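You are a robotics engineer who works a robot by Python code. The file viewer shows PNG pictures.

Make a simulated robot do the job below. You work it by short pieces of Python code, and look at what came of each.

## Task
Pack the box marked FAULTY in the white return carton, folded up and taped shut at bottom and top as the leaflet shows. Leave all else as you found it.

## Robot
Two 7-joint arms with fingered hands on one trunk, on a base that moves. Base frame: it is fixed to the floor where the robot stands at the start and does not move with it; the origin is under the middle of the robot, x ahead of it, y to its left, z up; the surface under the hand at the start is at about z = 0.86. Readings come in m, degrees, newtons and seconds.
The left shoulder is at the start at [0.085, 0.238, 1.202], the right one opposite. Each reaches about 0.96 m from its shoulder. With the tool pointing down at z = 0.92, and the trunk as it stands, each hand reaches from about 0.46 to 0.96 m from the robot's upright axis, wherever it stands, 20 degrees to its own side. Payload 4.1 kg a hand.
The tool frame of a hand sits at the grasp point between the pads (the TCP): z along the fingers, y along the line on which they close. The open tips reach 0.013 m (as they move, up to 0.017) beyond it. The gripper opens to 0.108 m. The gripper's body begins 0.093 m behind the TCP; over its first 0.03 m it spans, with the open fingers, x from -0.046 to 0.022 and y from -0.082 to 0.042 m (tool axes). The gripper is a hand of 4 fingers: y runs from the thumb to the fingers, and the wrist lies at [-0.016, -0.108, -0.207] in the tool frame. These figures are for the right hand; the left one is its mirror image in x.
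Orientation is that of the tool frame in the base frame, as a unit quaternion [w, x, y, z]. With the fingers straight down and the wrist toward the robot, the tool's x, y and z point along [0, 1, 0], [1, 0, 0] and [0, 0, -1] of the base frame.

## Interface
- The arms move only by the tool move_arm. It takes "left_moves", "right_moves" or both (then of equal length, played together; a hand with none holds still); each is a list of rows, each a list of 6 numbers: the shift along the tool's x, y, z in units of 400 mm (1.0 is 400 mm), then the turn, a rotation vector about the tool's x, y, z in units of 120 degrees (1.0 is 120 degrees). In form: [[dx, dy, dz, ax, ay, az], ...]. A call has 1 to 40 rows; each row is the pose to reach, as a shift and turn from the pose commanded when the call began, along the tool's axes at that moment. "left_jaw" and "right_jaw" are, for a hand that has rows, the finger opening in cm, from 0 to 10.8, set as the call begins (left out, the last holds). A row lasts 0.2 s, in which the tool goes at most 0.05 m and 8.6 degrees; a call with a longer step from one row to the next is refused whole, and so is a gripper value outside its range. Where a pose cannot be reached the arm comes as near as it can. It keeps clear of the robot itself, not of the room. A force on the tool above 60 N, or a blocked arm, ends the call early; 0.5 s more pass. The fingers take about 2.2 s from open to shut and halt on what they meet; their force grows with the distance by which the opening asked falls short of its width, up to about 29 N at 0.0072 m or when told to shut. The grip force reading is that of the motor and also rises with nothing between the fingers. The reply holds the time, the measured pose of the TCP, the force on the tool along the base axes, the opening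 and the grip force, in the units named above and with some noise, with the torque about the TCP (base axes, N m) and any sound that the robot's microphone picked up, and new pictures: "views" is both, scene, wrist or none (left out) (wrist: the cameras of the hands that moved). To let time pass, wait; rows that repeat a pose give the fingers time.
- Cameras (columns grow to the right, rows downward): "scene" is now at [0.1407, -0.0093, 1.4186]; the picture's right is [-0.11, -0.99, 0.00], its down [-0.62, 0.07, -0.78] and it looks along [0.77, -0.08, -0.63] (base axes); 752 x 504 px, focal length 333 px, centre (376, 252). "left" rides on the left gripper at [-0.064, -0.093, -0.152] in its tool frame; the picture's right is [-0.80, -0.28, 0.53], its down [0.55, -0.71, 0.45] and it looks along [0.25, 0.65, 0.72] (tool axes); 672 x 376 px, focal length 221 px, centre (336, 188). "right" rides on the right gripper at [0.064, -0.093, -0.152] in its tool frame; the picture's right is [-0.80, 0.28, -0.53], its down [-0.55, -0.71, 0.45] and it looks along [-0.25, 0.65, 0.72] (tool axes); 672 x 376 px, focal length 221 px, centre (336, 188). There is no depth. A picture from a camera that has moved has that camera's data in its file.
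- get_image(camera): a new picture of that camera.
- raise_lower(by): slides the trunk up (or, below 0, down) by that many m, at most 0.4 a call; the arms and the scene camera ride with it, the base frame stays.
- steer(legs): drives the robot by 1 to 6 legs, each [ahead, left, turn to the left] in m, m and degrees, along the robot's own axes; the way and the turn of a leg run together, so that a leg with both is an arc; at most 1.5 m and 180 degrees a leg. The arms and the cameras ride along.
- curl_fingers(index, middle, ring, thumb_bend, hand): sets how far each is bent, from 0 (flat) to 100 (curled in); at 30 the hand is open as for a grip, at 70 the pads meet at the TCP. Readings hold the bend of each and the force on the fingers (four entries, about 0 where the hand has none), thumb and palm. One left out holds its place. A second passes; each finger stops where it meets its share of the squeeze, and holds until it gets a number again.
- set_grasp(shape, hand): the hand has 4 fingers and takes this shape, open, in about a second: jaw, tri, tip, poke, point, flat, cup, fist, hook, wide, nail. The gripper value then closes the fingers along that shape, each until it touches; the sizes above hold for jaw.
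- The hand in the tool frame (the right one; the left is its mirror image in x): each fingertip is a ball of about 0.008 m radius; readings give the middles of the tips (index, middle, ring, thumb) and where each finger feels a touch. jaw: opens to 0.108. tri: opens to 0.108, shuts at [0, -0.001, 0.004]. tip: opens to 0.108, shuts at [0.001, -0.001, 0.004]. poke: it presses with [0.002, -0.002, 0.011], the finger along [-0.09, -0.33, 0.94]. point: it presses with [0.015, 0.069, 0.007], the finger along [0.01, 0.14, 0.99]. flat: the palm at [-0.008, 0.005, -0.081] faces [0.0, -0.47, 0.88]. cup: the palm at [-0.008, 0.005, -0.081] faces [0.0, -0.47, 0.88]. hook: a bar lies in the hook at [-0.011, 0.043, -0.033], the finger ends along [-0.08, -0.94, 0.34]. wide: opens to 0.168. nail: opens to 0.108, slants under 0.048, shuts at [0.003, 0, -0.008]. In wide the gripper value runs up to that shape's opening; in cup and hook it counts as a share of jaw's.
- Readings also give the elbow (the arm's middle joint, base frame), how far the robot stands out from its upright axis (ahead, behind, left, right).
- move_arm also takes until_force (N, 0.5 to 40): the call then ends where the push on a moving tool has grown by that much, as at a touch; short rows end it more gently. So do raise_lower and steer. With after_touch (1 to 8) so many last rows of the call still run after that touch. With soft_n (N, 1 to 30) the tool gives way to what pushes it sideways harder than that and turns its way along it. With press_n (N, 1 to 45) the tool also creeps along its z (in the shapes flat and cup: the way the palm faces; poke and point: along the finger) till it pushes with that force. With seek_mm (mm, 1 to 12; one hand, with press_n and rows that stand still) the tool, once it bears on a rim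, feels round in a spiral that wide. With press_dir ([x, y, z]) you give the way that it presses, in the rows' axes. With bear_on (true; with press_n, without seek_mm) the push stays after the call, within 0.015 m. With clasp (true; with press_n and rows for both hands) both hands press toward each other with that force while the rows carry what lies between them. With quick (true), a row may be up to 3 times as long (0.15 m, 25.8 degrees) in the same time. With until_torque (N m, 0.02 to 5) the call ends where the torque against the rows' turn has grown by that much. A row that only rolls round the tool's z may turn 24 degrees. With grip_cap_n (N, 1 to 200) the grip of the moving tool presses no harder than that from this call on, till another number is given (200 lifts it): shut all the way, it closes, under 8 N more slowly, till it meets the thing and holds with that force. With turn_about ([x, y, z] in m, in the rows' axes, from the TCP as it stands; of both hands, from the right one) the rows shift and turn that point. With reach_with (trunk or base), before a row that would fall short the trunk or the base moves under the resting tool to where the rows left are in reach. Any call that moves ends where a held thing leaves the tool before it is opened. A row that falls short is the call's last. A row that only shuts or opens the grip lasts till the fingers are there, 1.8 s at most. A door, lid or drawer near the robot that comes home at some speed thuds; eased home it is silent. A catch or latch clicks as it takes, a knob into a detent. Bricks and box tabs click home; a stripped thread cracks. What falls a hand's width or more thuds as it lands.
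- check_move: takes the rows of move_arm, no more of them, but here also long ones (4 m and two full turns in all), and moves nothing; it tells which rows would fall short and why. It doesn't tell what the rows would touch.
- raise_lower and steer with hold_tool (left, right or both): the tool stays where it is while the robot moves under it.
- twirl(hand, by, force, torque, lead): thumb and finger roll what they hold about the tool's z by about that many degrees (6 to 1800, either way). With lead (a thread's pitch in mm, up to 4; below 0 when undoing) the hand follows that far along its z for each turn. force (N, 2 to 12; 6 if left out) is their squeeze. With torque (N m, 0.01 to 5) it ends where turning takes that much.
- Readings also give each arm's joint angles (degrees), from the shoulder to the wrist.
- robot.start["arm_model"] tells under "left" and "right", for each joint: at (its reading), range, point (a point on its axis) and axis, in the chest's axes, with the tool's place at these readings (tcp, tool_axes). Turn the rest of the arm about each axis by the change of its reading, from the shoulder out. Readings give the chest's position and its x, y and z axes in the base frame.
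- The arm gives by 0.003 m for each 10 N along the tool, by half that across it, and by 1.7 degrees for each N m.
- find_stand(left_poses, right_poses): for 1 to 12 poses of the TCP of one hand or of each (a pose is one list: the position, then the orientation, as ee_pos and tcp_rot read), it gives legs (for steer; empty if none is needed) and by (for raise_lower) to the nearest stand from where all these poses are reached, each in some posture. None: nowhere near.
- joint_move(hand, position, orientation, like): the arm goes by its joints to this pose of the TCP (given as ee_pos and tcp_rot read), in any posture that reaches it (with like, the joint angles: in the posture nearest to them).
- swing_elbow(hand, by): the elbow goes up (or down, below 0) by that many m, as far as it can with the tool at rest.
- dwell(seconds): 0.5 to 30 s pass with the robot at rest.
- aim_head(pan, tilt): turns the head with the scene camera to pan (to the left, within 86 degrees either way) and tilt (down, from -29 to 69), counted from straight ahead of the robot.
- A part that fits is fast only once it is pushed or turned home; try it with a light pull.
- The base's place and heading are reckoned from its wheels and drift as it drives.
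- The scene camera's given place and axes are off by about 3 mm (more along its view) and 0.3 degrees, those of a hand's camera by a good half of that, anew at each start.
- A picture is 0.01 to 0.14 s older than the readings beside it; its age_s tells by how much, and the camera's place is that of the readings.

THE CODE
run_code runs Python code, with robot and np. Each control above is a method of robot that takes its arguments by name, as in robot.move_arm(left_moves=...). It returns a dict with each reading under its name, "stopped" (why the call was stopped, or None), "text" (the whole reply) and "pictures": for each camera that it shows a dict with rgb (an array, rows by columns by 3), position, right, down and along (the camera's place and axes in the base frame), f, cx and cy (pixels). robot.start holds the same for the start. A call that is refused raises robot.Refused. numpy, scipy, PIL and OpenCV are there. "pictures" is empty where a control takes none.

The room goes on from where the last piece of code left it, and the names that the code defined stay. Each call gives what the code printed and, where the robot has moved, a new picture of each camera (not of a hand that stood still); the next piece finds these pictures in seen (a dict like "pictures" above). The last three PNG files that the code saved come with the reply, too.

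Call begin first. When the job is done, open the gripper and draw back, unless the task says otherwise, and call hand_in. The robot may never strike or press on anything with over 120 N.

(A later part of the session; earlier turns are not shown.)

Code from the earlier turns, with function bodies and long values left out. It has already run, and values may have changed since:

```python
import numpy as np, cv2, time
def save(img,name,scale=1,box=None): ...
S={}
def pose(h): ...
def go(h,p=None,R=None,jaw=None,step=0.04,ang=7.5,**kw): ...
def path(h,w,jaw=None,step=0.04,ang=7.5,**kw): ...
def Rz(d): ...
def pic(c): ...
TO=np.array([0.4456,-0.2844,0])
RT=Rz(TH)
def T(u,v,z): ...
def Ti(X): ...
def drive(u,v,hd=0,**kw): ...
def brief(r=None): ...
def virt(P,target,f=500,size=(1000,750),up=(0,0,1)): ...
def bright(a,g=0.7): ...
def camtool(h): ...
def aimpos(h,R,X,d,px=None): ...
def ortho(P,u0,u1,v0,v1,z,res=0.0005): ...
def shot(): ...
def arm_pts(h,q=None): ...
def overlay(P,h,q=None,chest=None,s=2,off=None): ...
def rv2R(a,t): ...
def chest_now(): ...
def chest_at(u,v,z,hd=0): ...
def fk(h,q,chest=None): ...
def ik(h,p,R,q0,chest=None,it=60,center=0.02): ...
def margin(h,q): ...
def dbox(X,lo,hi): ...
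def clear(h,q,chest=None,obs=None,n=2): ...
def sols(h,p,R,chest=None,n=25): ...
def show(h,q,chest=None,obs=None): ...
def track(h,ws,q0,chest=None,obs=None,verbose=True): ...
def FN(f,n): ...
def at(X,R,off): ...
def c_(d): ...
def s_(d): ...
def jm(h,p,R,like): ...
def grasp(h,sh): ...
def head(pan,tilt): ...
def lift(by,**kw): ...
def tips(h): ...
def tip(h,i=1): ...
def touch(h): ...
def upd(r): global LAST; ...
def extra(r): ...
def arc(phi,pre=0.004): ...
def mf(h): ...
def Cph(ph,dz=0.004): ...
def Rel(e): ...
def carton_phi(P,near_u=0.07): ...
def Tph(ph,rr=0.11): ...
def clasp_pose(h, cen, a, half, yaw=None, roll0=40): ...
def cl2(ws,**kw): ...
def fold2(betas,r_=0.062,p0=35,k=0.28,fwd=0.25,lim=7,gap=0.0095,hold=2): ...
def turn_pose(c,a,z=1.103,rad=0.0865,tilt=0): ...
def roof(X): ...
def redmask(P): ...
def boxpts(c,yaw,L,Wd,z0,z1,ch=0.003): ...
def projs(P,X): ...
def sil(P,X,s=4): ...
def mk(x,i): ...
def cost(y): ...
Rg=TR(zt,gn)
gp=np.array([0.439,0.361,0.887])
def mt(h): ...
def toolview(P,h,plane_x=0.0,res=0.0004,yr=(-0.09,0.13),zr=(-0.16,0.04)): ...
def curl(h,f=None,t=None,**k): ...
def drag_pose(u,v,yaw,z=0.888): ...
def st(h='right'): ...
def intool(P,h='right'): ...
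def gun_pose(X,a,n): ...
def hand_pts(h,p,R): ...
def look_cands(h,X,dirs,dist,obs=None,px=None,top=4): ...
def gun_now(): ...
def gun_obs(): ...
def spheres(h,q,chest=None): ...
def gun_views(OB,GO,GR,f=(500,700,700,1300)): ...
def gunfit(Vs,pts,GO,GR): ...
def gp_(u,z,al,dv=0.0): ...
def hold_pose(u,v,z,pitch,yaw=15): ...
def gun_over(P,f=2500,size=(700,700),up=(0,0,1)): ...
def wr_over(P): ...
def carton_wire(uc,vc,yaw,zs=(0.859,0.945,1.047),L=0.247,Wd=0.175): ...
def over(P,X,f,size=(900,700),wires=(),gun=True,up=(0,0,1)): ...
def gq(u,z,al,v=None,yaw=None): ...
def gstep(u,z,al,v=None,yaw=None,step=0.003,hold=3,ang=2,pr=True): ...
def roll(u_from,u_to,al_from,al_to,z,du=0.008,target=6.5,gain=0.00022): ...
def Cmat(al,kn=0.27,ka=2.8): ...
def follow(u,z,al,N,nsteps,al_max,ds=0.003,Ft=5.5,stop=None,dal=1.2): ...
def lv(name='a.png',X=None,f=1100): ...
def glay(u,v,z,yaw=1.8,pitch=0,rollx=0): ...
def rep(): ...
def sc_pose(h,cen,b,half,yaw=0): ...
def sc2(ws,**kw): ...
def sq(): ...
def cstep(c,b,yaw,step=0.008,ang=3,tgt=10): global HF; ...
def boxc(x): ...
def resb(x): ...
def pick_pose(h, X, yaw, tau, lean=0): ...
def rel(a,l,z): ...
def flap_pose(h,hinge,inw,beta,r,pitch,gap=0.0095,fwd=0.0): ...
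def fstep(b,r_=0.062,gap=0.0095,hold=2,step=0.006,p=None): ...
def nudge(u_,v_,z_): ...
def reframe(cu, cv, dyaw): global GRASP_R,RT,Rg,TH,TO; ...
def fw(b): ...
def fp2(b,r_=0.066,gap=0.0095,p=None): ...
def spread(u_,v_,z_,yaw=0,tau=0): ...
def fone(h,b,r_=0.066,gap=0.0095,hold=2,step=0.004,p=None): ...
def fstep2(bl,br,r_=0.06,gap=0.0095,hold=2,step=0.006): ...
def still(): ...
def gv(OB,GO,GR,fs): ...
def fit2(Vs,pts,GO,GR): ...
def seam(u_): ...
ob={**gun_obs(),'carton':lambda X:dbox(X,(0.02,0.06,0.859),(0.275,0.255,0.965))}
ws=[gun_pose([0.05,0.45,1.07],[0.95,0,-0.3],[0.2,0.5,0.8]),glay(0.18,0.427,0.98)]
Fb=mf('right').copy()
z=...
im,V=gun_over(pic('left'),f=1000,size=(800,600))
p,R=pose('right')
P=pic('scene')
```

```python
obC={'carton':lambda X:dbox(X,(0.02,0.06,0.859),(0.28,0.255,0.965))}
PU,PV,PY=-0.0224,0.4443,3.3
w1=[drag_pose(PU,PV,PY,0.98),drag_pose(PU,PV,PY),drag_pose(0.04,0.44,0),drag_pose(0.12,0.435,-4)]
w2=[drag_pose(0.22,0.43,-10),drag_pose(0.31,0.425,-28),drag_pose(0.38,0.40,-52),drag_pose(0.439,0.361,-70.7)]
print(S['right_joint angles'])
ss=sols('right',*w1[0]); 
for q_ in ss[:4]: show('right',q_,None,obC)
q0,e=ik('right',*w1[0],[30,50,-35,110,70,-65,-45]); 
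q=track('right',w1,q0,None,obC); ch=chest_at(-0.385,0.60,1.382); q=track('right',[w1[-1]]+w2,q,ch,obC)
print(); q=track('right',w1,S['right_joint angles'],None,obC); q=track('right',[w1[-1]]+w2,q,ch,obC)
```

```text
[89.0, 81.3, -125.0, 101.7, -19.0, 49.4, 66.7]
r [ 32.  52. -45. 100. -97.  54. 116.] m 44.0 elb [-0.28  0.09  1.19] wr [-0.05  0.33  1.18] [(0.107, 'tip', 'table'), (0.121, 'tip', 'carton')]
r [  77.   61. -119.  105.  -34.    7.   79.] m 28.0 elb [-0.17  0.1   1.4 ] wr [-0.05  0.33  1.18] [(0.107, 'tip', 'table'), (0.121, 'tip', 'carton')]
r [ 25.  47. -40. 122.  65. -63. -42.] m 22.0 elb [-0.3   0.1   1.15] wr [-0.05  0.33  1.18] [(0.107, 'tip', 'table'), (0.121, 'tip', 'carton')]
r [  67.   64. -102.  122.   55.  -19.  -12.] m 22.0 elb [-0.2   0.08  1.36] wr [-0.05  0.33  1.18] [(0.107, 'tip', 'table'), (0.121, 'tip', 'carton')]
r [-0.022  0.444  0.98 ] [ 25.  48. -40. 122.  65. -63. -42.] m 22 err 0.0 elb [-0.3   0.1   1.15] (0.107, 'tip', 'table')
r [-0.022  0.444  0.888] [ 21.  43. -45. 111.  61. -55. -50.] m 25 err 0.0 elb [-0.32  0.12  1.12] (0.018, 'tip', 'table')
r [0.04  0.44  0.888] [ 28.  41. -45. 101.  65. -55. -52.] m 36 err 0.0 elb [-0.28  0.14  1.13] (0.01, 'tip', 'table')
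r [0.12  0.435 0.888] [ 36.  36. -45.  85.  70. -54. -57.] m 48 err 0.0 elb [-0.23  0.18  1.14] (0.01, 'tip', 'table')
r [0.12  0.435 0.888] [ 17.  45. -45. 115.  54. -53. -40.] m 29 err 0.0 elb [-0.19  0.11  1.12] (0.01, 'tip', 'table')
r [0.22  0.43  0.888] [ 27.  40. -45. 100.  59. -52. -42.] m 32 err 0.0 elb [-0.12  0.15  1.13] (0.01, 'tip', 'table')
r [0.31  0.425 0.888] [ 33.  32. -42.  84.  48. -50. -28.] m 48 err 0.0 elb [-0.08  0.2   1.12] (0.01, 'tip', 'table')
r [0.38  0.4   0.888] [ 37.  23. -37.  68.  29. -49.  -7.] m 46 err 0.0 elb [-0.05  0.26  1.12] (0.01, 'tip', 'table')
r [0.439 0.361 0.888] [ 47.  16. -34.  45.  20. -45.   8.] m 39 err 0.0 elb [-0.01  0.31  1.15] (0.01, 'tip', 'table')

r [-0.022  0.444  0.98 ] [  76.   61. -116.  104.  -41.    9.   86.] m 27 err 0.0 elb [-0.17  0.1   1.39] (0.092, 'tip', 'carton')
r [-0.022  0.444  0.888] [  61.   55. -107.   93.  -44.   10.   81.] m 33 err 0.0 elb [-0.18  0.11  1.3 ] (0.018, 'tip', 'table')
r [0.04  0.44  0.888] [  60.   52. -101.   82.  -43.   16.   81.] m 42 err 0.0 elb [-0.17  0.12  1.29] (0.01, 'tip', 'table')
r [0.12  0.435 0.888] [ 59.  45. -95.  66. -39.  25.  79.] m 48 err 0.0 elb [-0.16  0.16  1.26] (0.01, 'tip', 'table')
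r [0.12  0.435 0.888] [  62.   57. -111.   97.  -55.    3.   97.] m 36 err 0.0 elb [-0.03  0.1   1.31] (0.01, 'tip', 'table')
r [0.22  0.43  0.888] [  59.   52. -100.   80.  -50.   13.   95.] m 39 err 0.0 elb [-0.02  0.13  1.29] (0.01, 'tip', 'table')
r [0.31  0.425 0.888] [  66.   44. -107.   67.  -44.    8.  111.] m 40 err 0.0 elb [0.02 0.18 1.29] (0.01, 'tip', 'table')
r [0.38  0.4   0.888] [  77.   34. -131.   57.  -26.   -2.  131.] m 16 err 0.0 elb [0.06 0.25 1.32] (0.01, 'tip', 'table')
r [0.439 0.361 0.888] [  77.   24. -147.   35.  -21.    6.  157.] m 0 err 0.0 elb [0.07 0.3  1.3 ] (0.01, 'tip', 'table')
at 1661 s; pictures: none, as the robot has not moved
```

```python
r=go('left',T(-0.08,0.80,1.19),None,step=0.03,quiet=True)
tg=drag_pose(-0.04,0.43,PY,1.06); ql,e=ik('right',*tg,[25,50,-35,122,68,-68,-40],center=0); print(ql)
r=jm('right',*tg,like=ql)
r=path('right',[drag_pose(PU,PV,PY,0.96),drag_pose(PU,PV,PY,0.888)],step=0.012,hold=3,keep=True,jaw=6.0); print(S['right_joint angles'])
r=go('right',None,None,jaw=0,hold=8,keep=True,grip_cap_n=200)
P=pic('scene'); save(bright(virt(P,T(0.05,0.44,0.89),1200,(900,800),up=RT@[1,0,0])['rgb']),'a.png')
```

```text
[ 26.0538  52.0551 -32.2318 131.1397  71.0659 -70.2213 -35.8369]
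l p [-0.0801  0.8007  1.1892] z [-0.02  0.14 -0.99] y [ 0.17 -0.97 -0.14] F [-0.3  1.1 -0.1] T [ 0.03  0.04 -0.02] op 0.1039 g 0.0 ff [0.1, 0.0, 0.0, 0.0, 0.0, 0.0]
r p [-0.0411  0.4287  1.0596] z [ 0.26  0.02 -0.96] y [-0.06  1.    0.  ] F [0.3 0.  0.6] T [-0.02  0.02  0.04] op 0.1034 g 0.1 ff [0.1, 0.0, 0.0, 0.0, 0.1, 0.0]
[26.2, 53.6, -32.9, 132.1, 71.1, -68.8, -35.1]
l p [-0.0799  0.8005  1.1893] z [-0.02  0.14 -0.99] y [ 0.17 -0.97 -0.14] F [ 0.5 -0.1 -0.2] T [0.01 0.03 0.02] op 0.1039 g 0.1 ff [0.0, 0.0, 0.1, 0.1, 0.0, 0.0]
r p [-0.022   0.4461  0.8883] z [ 0.26  0.02 -0.97] y [-0.06  1.    0.  ] F [ 0.6  0.1 -0.3] T [-0.04 -0.02  0.02] op 0.0601 g 0.1 ff [0.0, 0.0, 0.0, 0.0, 0.1, 0.0]
  + left_mean force : [0.09, -0.01, 0.18]
  + right_mean force : [-0.09, -0.14, 0.13]
[20.1, 42.6, -43.5, 111.9, 60.9, -57.1, -50.3]
l p [-0.0799  0.8006  1.1893] z [-0.02  0.14 -0.99] y [ 0.17 -0.97 -0.14] F [ 0.1  0.9 -0.7] T [ 0.02 -0.04  0.01] op 0.1039 g 0.1 ff [0.0, 0.0, 0.1, 0.0, 0.0, 0.0]
r p [-0.0208  0.4446  0.8888] z [ 0.25  0.02 -0.97] y [-0.06  1.   -0.  ] F [-2.4  1.2 -0.6] T [-0.04  0.04  0.08] op 0.0116 g 29.0 ff [16.6, 8.9, 3.6, 0.0, 27.8, 0.1]
  + left_mean force : [-0.11, -0.08, 0.03]
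  + right_mean force : [-0.03, 0.02, 0.23]
  touch r [[-0.028, 0.45, 0.883], [-0.01, 0.453, 0.887], [0.006, 0.456, 0.897], [-0.018, 0.429, 0.886]]
at 1674 s; pictures: scene, right, left, a.png
```

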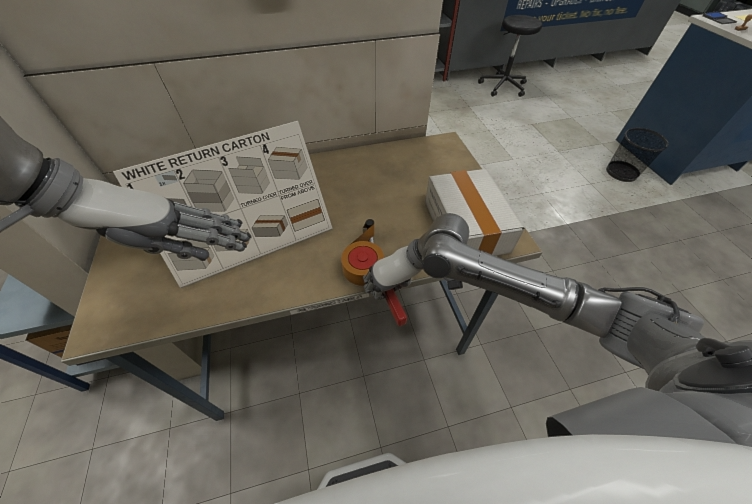

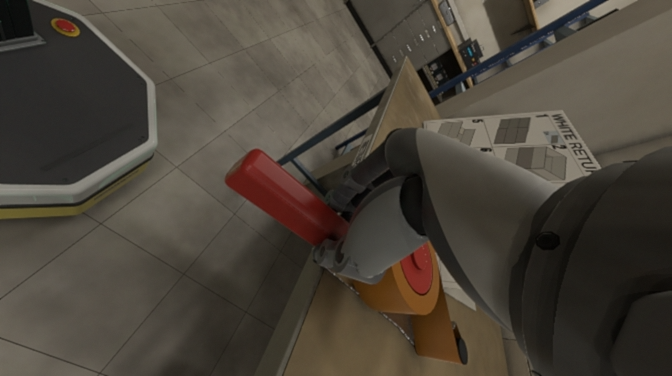

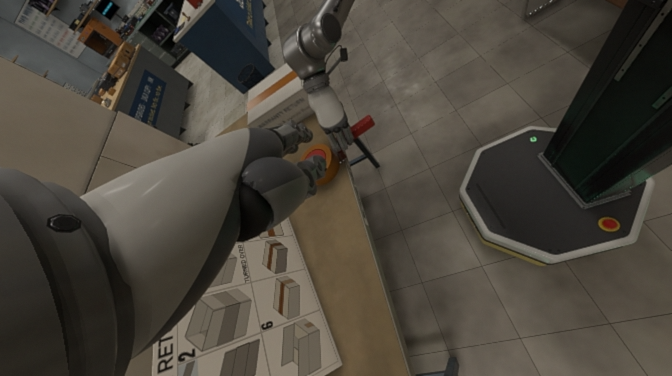

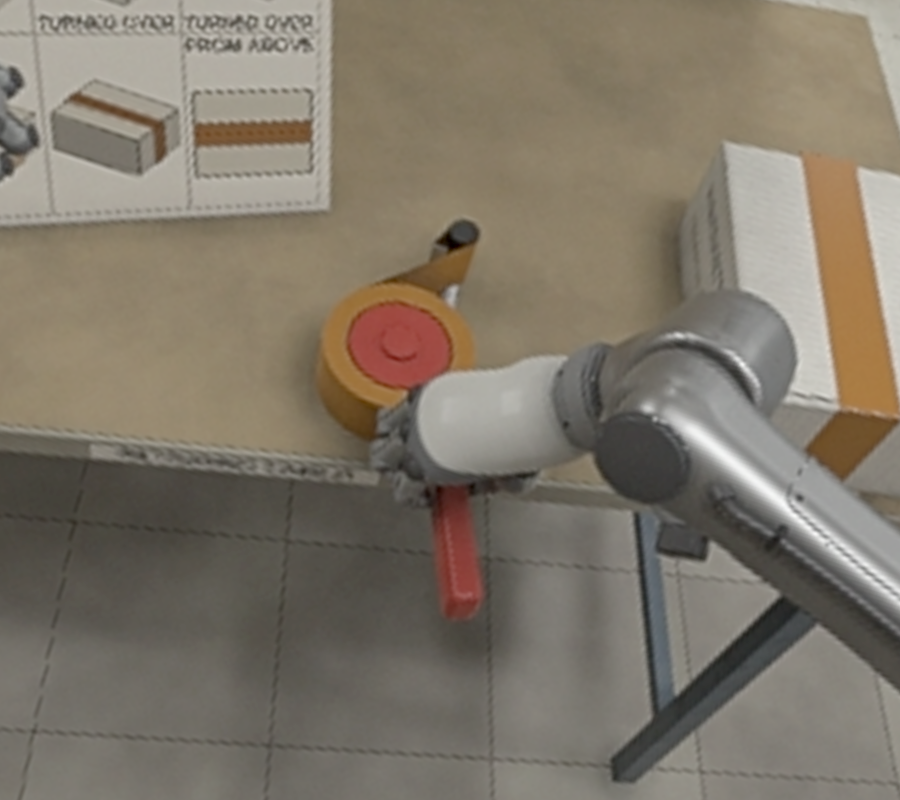

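```python
for u_,v_,y_ in ((0.04,0.435,-3),(0.12,0.428,-8)):
    r=go('right',*drag_pose(u_,v_,y_,0.8885),step=0.008,ang=1.5,hold=2,keep=True,quiet=True); print(r['stopped'],mf('right').round(1),mt('right').round(2),S['right_finger forces'])
r=drive(-0.385,0.60,0,hold_tool='right'); print(Ti(pose('right')[0]),S['right_finger forces'],S['right_joint angles'])
P=head(-18,48); save(ortho(P,-0.05,0.65,0.0,0.7,0.9135,0.0007),'a.png')
```

```text
None [-0.5  0.9  0.2] [ 0.01 -0.02  0.13] [16.4, 8.8, 3.9, 0.0, 27.8, 0.1]
None [-2.   1.1  0.1] [0.03 0.04 0.06] [16.7, 8.6, 3.5, 0.0, 28.0, 0.0]
robot (array([-0.3884,  0.5967]), -0.36999999999999744) None
[0.1202 0.429  0.8877] [17.0, 7.9, 2.8, 0.0, 27.9, 0.0] [13.5, 42.4, -41.6, 117.3, 48.8, -56.4, -37.0]
at 1686 s; pictures: scene, right, left, a.png
```

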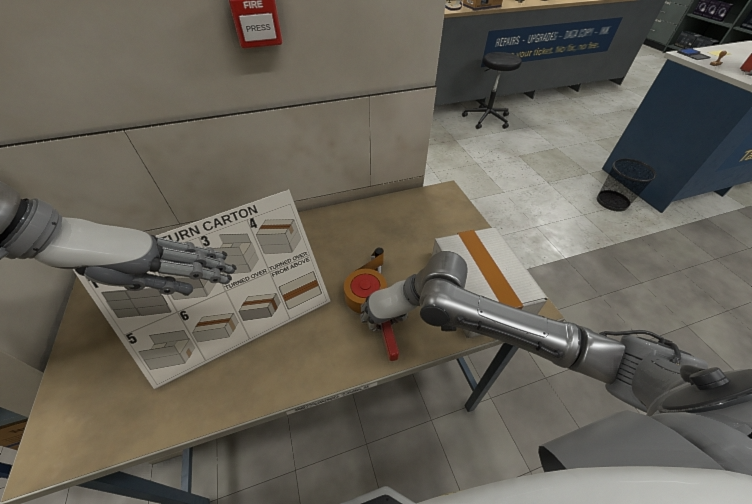

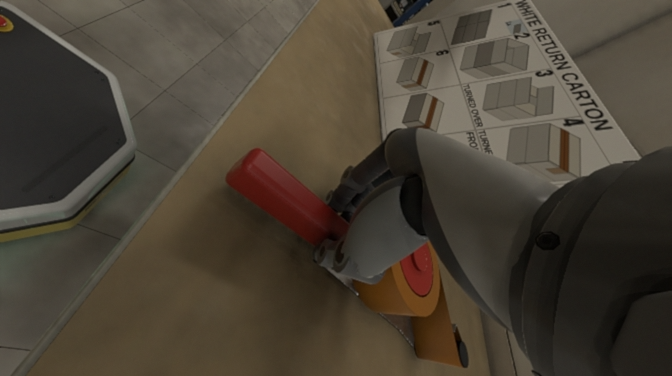

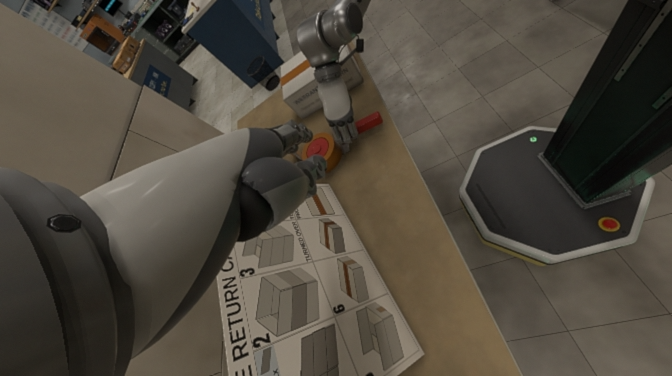

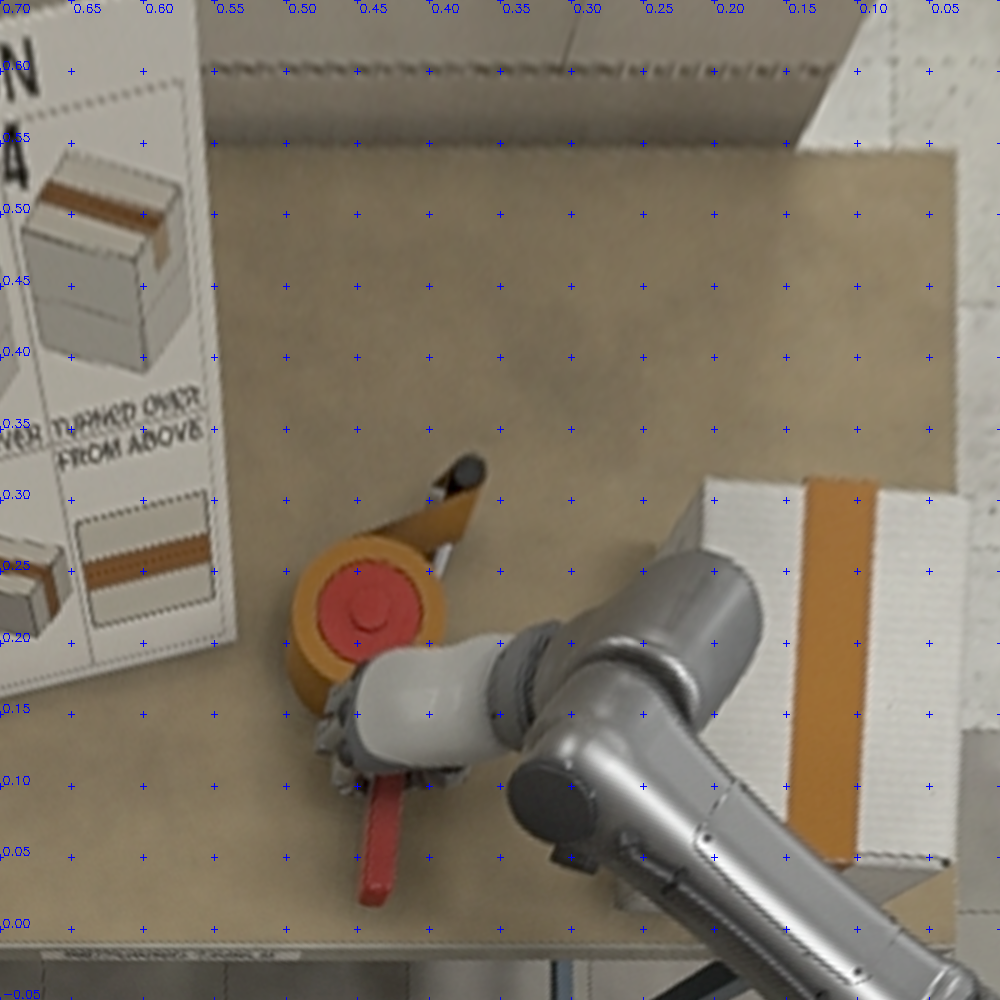

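```python
for u_,v_,y_ in ((0.22,0.425,-13),(0.31,0.42,-30),(0.38,0.395,-54),(0.443,0.360,-72.3)):
    r=go('right',*drag_pose(u_,v_,y_,0.8885),step=0.008,ang=2,hold=2,keep=True,quiet=True); print(r['stopped'],mf('right').round(1),mt('right').round(2),S['right_finger forces']); show('right',np.array(S['right_joint angles']),None,obC)
    if r['stopped']: break
P=pic('scene'); im=ortho(P,-0.05,0.65,0.0,0.7,0.9135,0.0007)
for u_,v_ in ((0.480,0.156),(0.501,0.272),(0.4335,0.380)): cv2.circle(im,(int((0.7-v_)/0.0007),int((0.65-u_)/0.0007)),6,(0,255,0),2)
save(im,'a.png')
```

```text
None [-1.1 -0.5 -1.5] [0.   0.04 0.  ] [16.8, 7.3, 2.2, 0.1, 26.9, 0.0]
r [ 24.  38. -41. 102.  54. -55. -39.] m 42.0 elb [-0.14  0.15  1.11] wr [0.16 0.33 1.1 ] [(0.013, 'tip', 'table'), (0.078, 'finger', 'leaflet')]
None [-0.9 -1.  -0.4] [ 0.03 -0.05 -0.18] [18.6, 7.0, 3.3, 0.1, 30.7, 0.1]
r [ 30.  30. -38.  87.  43. -53. -26.] m 53.0 elb [-0.09  0.2   1.1 ] wr [0.22 0.35 1.1 ] [(0.012, 'tip', 'table'), (0.081, 'finger', 'leaflet')]
None [-0.2  0.8 -1.2] [ 0.01 -0.02  0.07] [16.9, 7.8, 3.8, 0.1, 27.8, 0.1]
r [ 35.  21. -33.  71.  25. -52.  -6.] m 44.0 elb [-0.06  0.26  1.1 ] wr [0.27 0.36 1.09] [(0.013, 'tip', 'table'), (0.091, 'elbow', 'carton')]
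None [ 0.   1.2 -1.6] [0.02 0.01 0.05] [16.7, 7.5, 3.4, 0.0, 27.8, 0.1]
r [ 45.  15. -30.  48.  16. -48.   8.] m 38.0 elb [-0.01  0.31  1.14] wr [0.32 0.36 1.1 ] [(0.013, 'tip', 'table'), (0.098, 'wrist', 'leaflet')]
at 1700 s; pictures: scene, right, a.png
```

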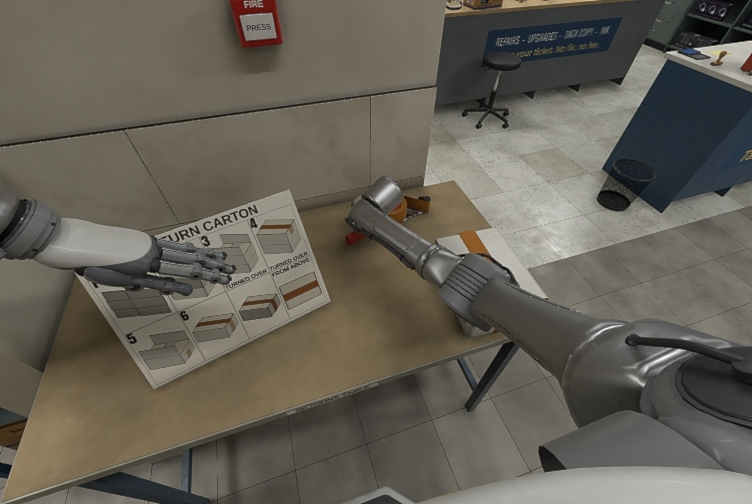

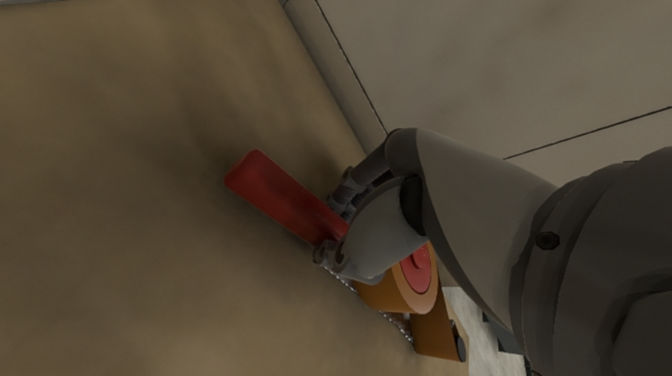

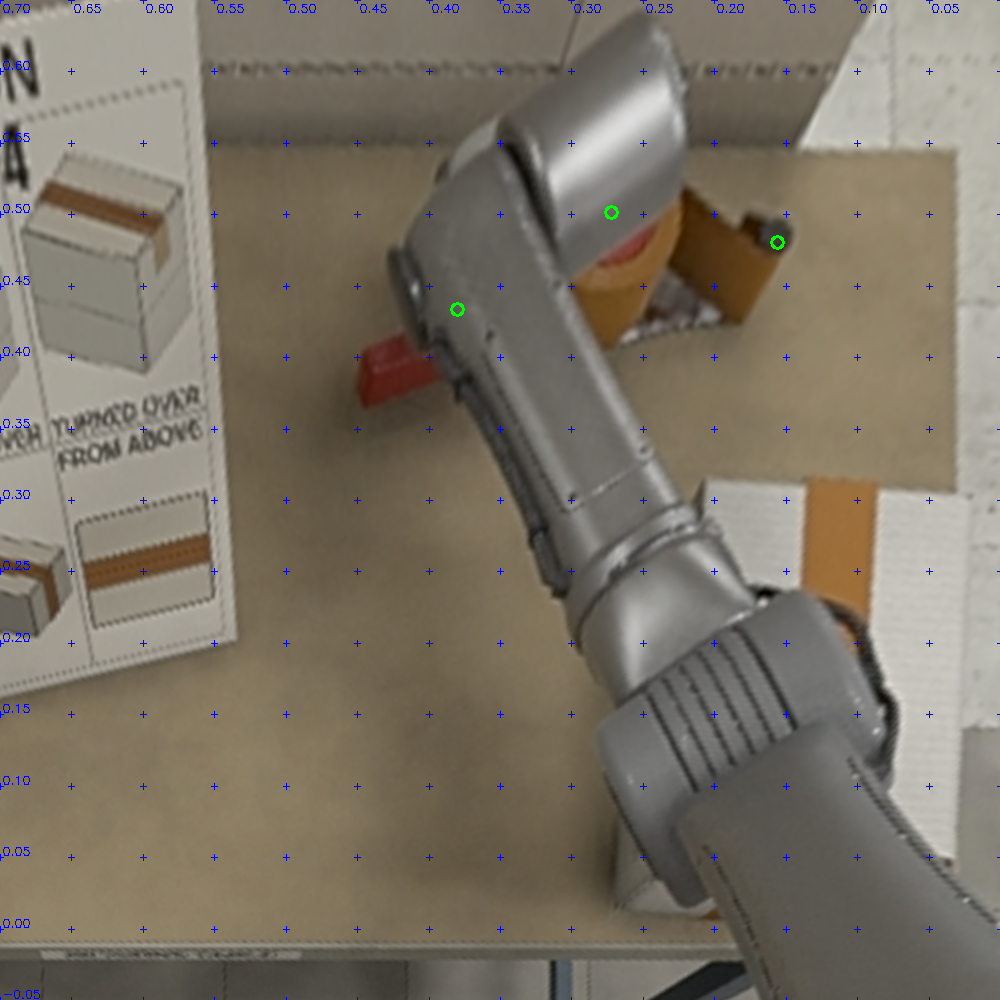

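```python
r=go('right',None,None,jaw=5.5,hold=7,keep=True,quiet=True)
r=go('right',*drag_pose(0.44,0.36,-72.3,0.98),step=0.01,hold=1,keep=True,quiet=True); print(mf('right'))
r=path('right',[drag_pose(0.36,0.33,-55,1.08),drag_pose(0.20,0.25,-20,1.15)],step=0.025,ang=5,quiet=True,jaw=10)
r=drive(-0.62,0.45,0)
r=go('right',*drag_pose(-0.10,0.05,-5,1.12),step=0.03,quiet=True)
P=head(-3,40)
a=ortho(P,-0.05,0.7,-0.1,1.1,0.9135,0.0012)
TOn,RTn=TO.copy(),RT.copy(); TO,RT=np.array([0.4456,-0.2844,0.]),Rz(-23.3)
try: b=ortho(robot.start['pictures']['scene'],-0.05,0.7,-0.1,1.1,0.9135,0.0012)
finally: TO,RT=TOn,RTn
save(np.vstack([a,b]),'a.png'); save(P,'b.png',1.6)
```

```text
[ 0.08 -0.63  0.1 ]
robot (array([-0.6169,  0.4526]), -0.16999999999999815) None
at 1714 s; pictures: scene, right, left, a.png, b.png
```

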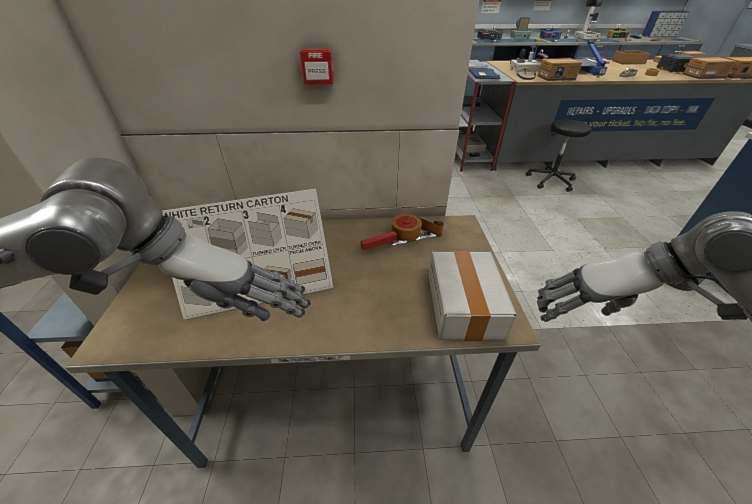

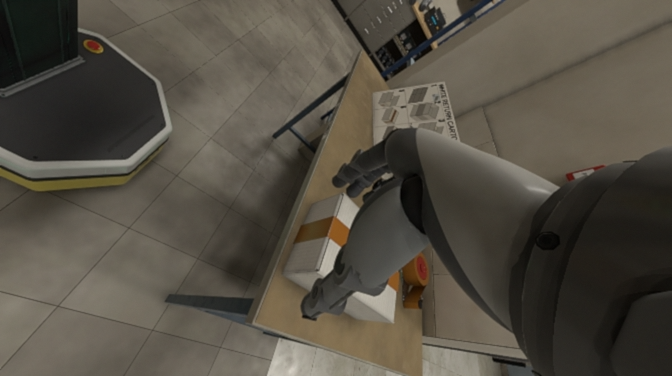

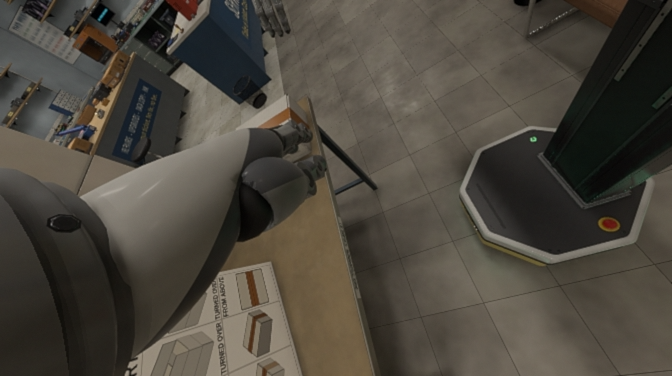

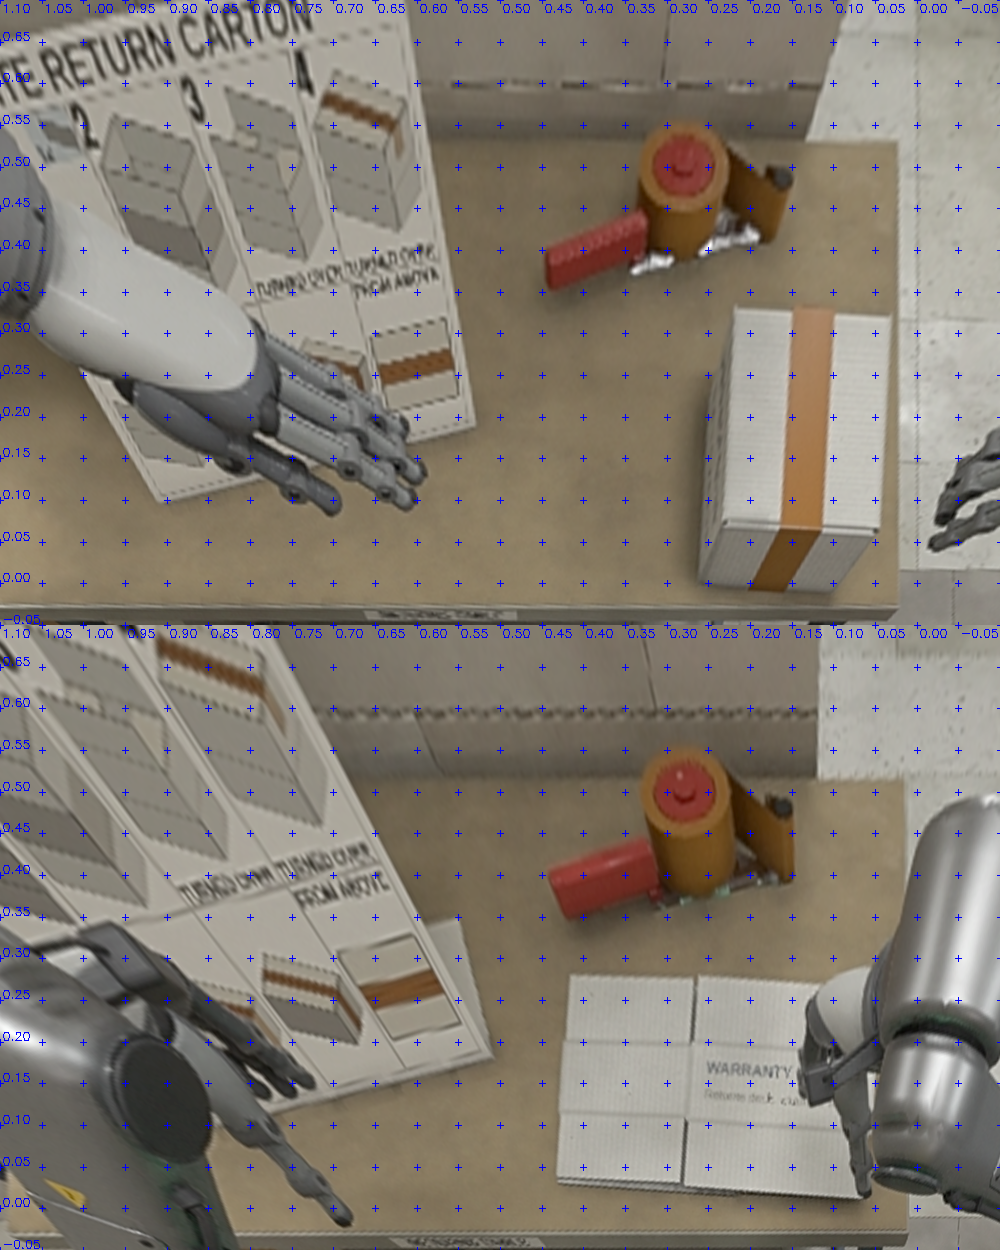

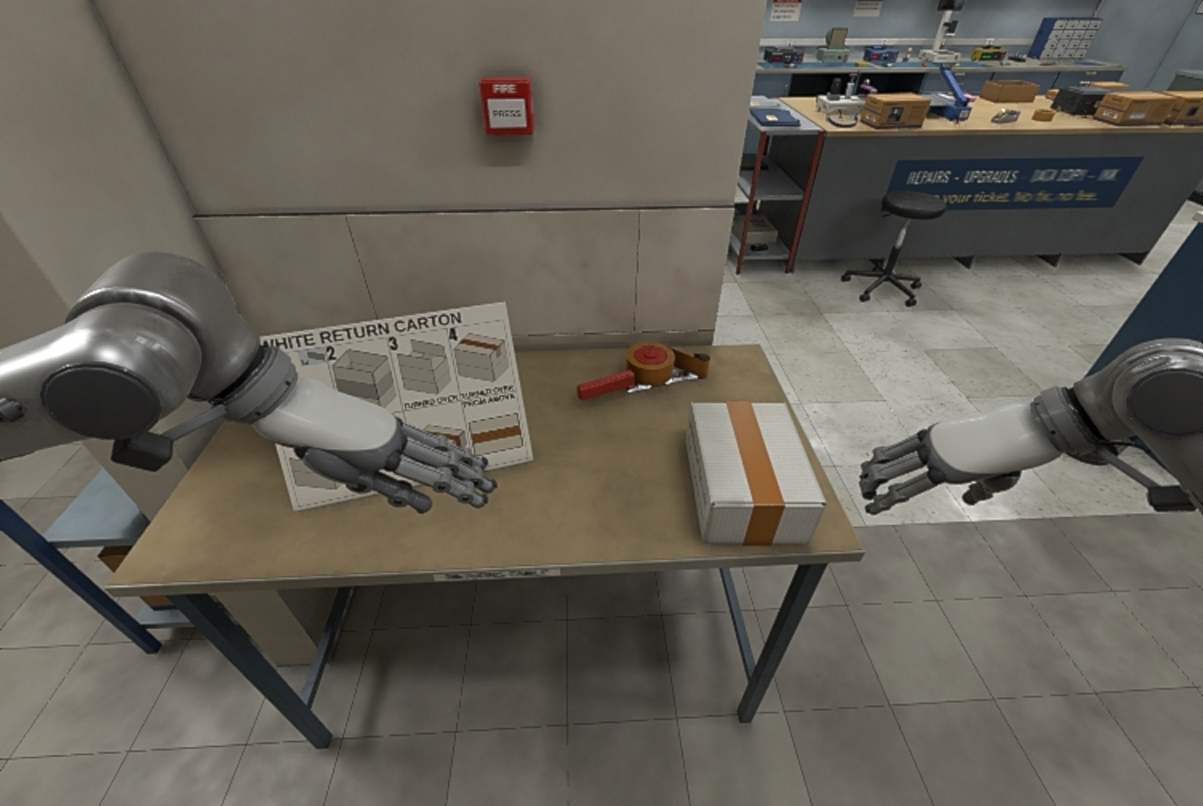

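```python
r = robot.set_grasp(shape='jaw', hand='left')
print(r['text'][:1500])
p = robot.get_image(camera='scene')
print(p.keys())
```

```text
time: 1715.2
left_ee_pos: [0.5966, 0.3458, 1.1899]
left_tcp_rot: [-0.07, 0.987, -0.142, 0.012]
left_force: [0.5, 0.5, -0.1]
left_ft_torque: [-0.03, -0.01, 0.02]
left_opening: 0.1056
left_grip_force: 0.0
left_shape: jaw
left_bend: [30.0, 28.0, 26.0, 29.0]
left_finger forces: [0.1, 0.1, 0.1, 0.1, 0.0, 0.1]
left_fingertips: [[-0.0081, 0.0619, 0.0046], [0.0097, 0.0641, 0.0037], [0.028, 0.0697, -0.0007], [0.007, -0.054, 0.0038]]
left_joint angles: [51.4, 73.7, -40.4, 137.9, 96.1, -70.3, -7.1]
left_elbow: [0.5893, 0.7568, 1.3598]
right_ee_pos: [0.3749, -0.2143, 1.1209]
right_tcp_rot: [0.126, 0.267, 0.955, -0.036]
right_force: [0.8, 0.2, -0.5]
right_ft_torque: [0.0, -0.02, 0.0]
right_opening: 0.1003
right_grip_force: 0.1
right_shape: jaw
right_bend: [33.0, 33.0, 33.0, 33.0]
right_finger forces: [0.0, 0.0, 0.1, 0.0, 0.0, 0.1]
right_fingertips: [[0.0086, 0.058, 0.0038], [-0.0089, 0.0584, 0.0042], [-0.0284, 0.0577, -0.0002], [-0.0067, -0.0577, 0.0028]]
right_joint angles: [10.2, 56.1, 9.5, 120.0, 91.3, -89.6, -56.7]
right_elbow: [-0.0174, -0.1973, 1.1807]
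trunk travel left (down, up): [-0.888, 0.052]
robot x, y, heading: [0.0883, 0.3754, -26.3]
stands out: [0.558, 0.289, 0.638, 0.64]
chest position: [0.0908, 0.3698, 1.3818]
chest axes: [[0.8971, -0.4417, -0.0031], [0.4417, 0.8972, 0.0004], [0.0026, -0.0017, 1.0]]
head pan, tilt: [-3.0, 39.9]
dict_keys(['stopped', 'text', 'taken', 'pictures'])
at 1715 s; pictures: scene
```

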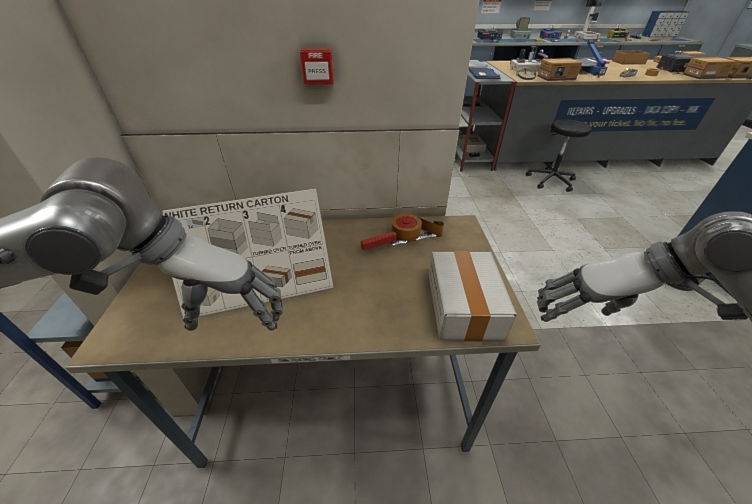

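Request:
hand_in()

```text
Handed in.
```

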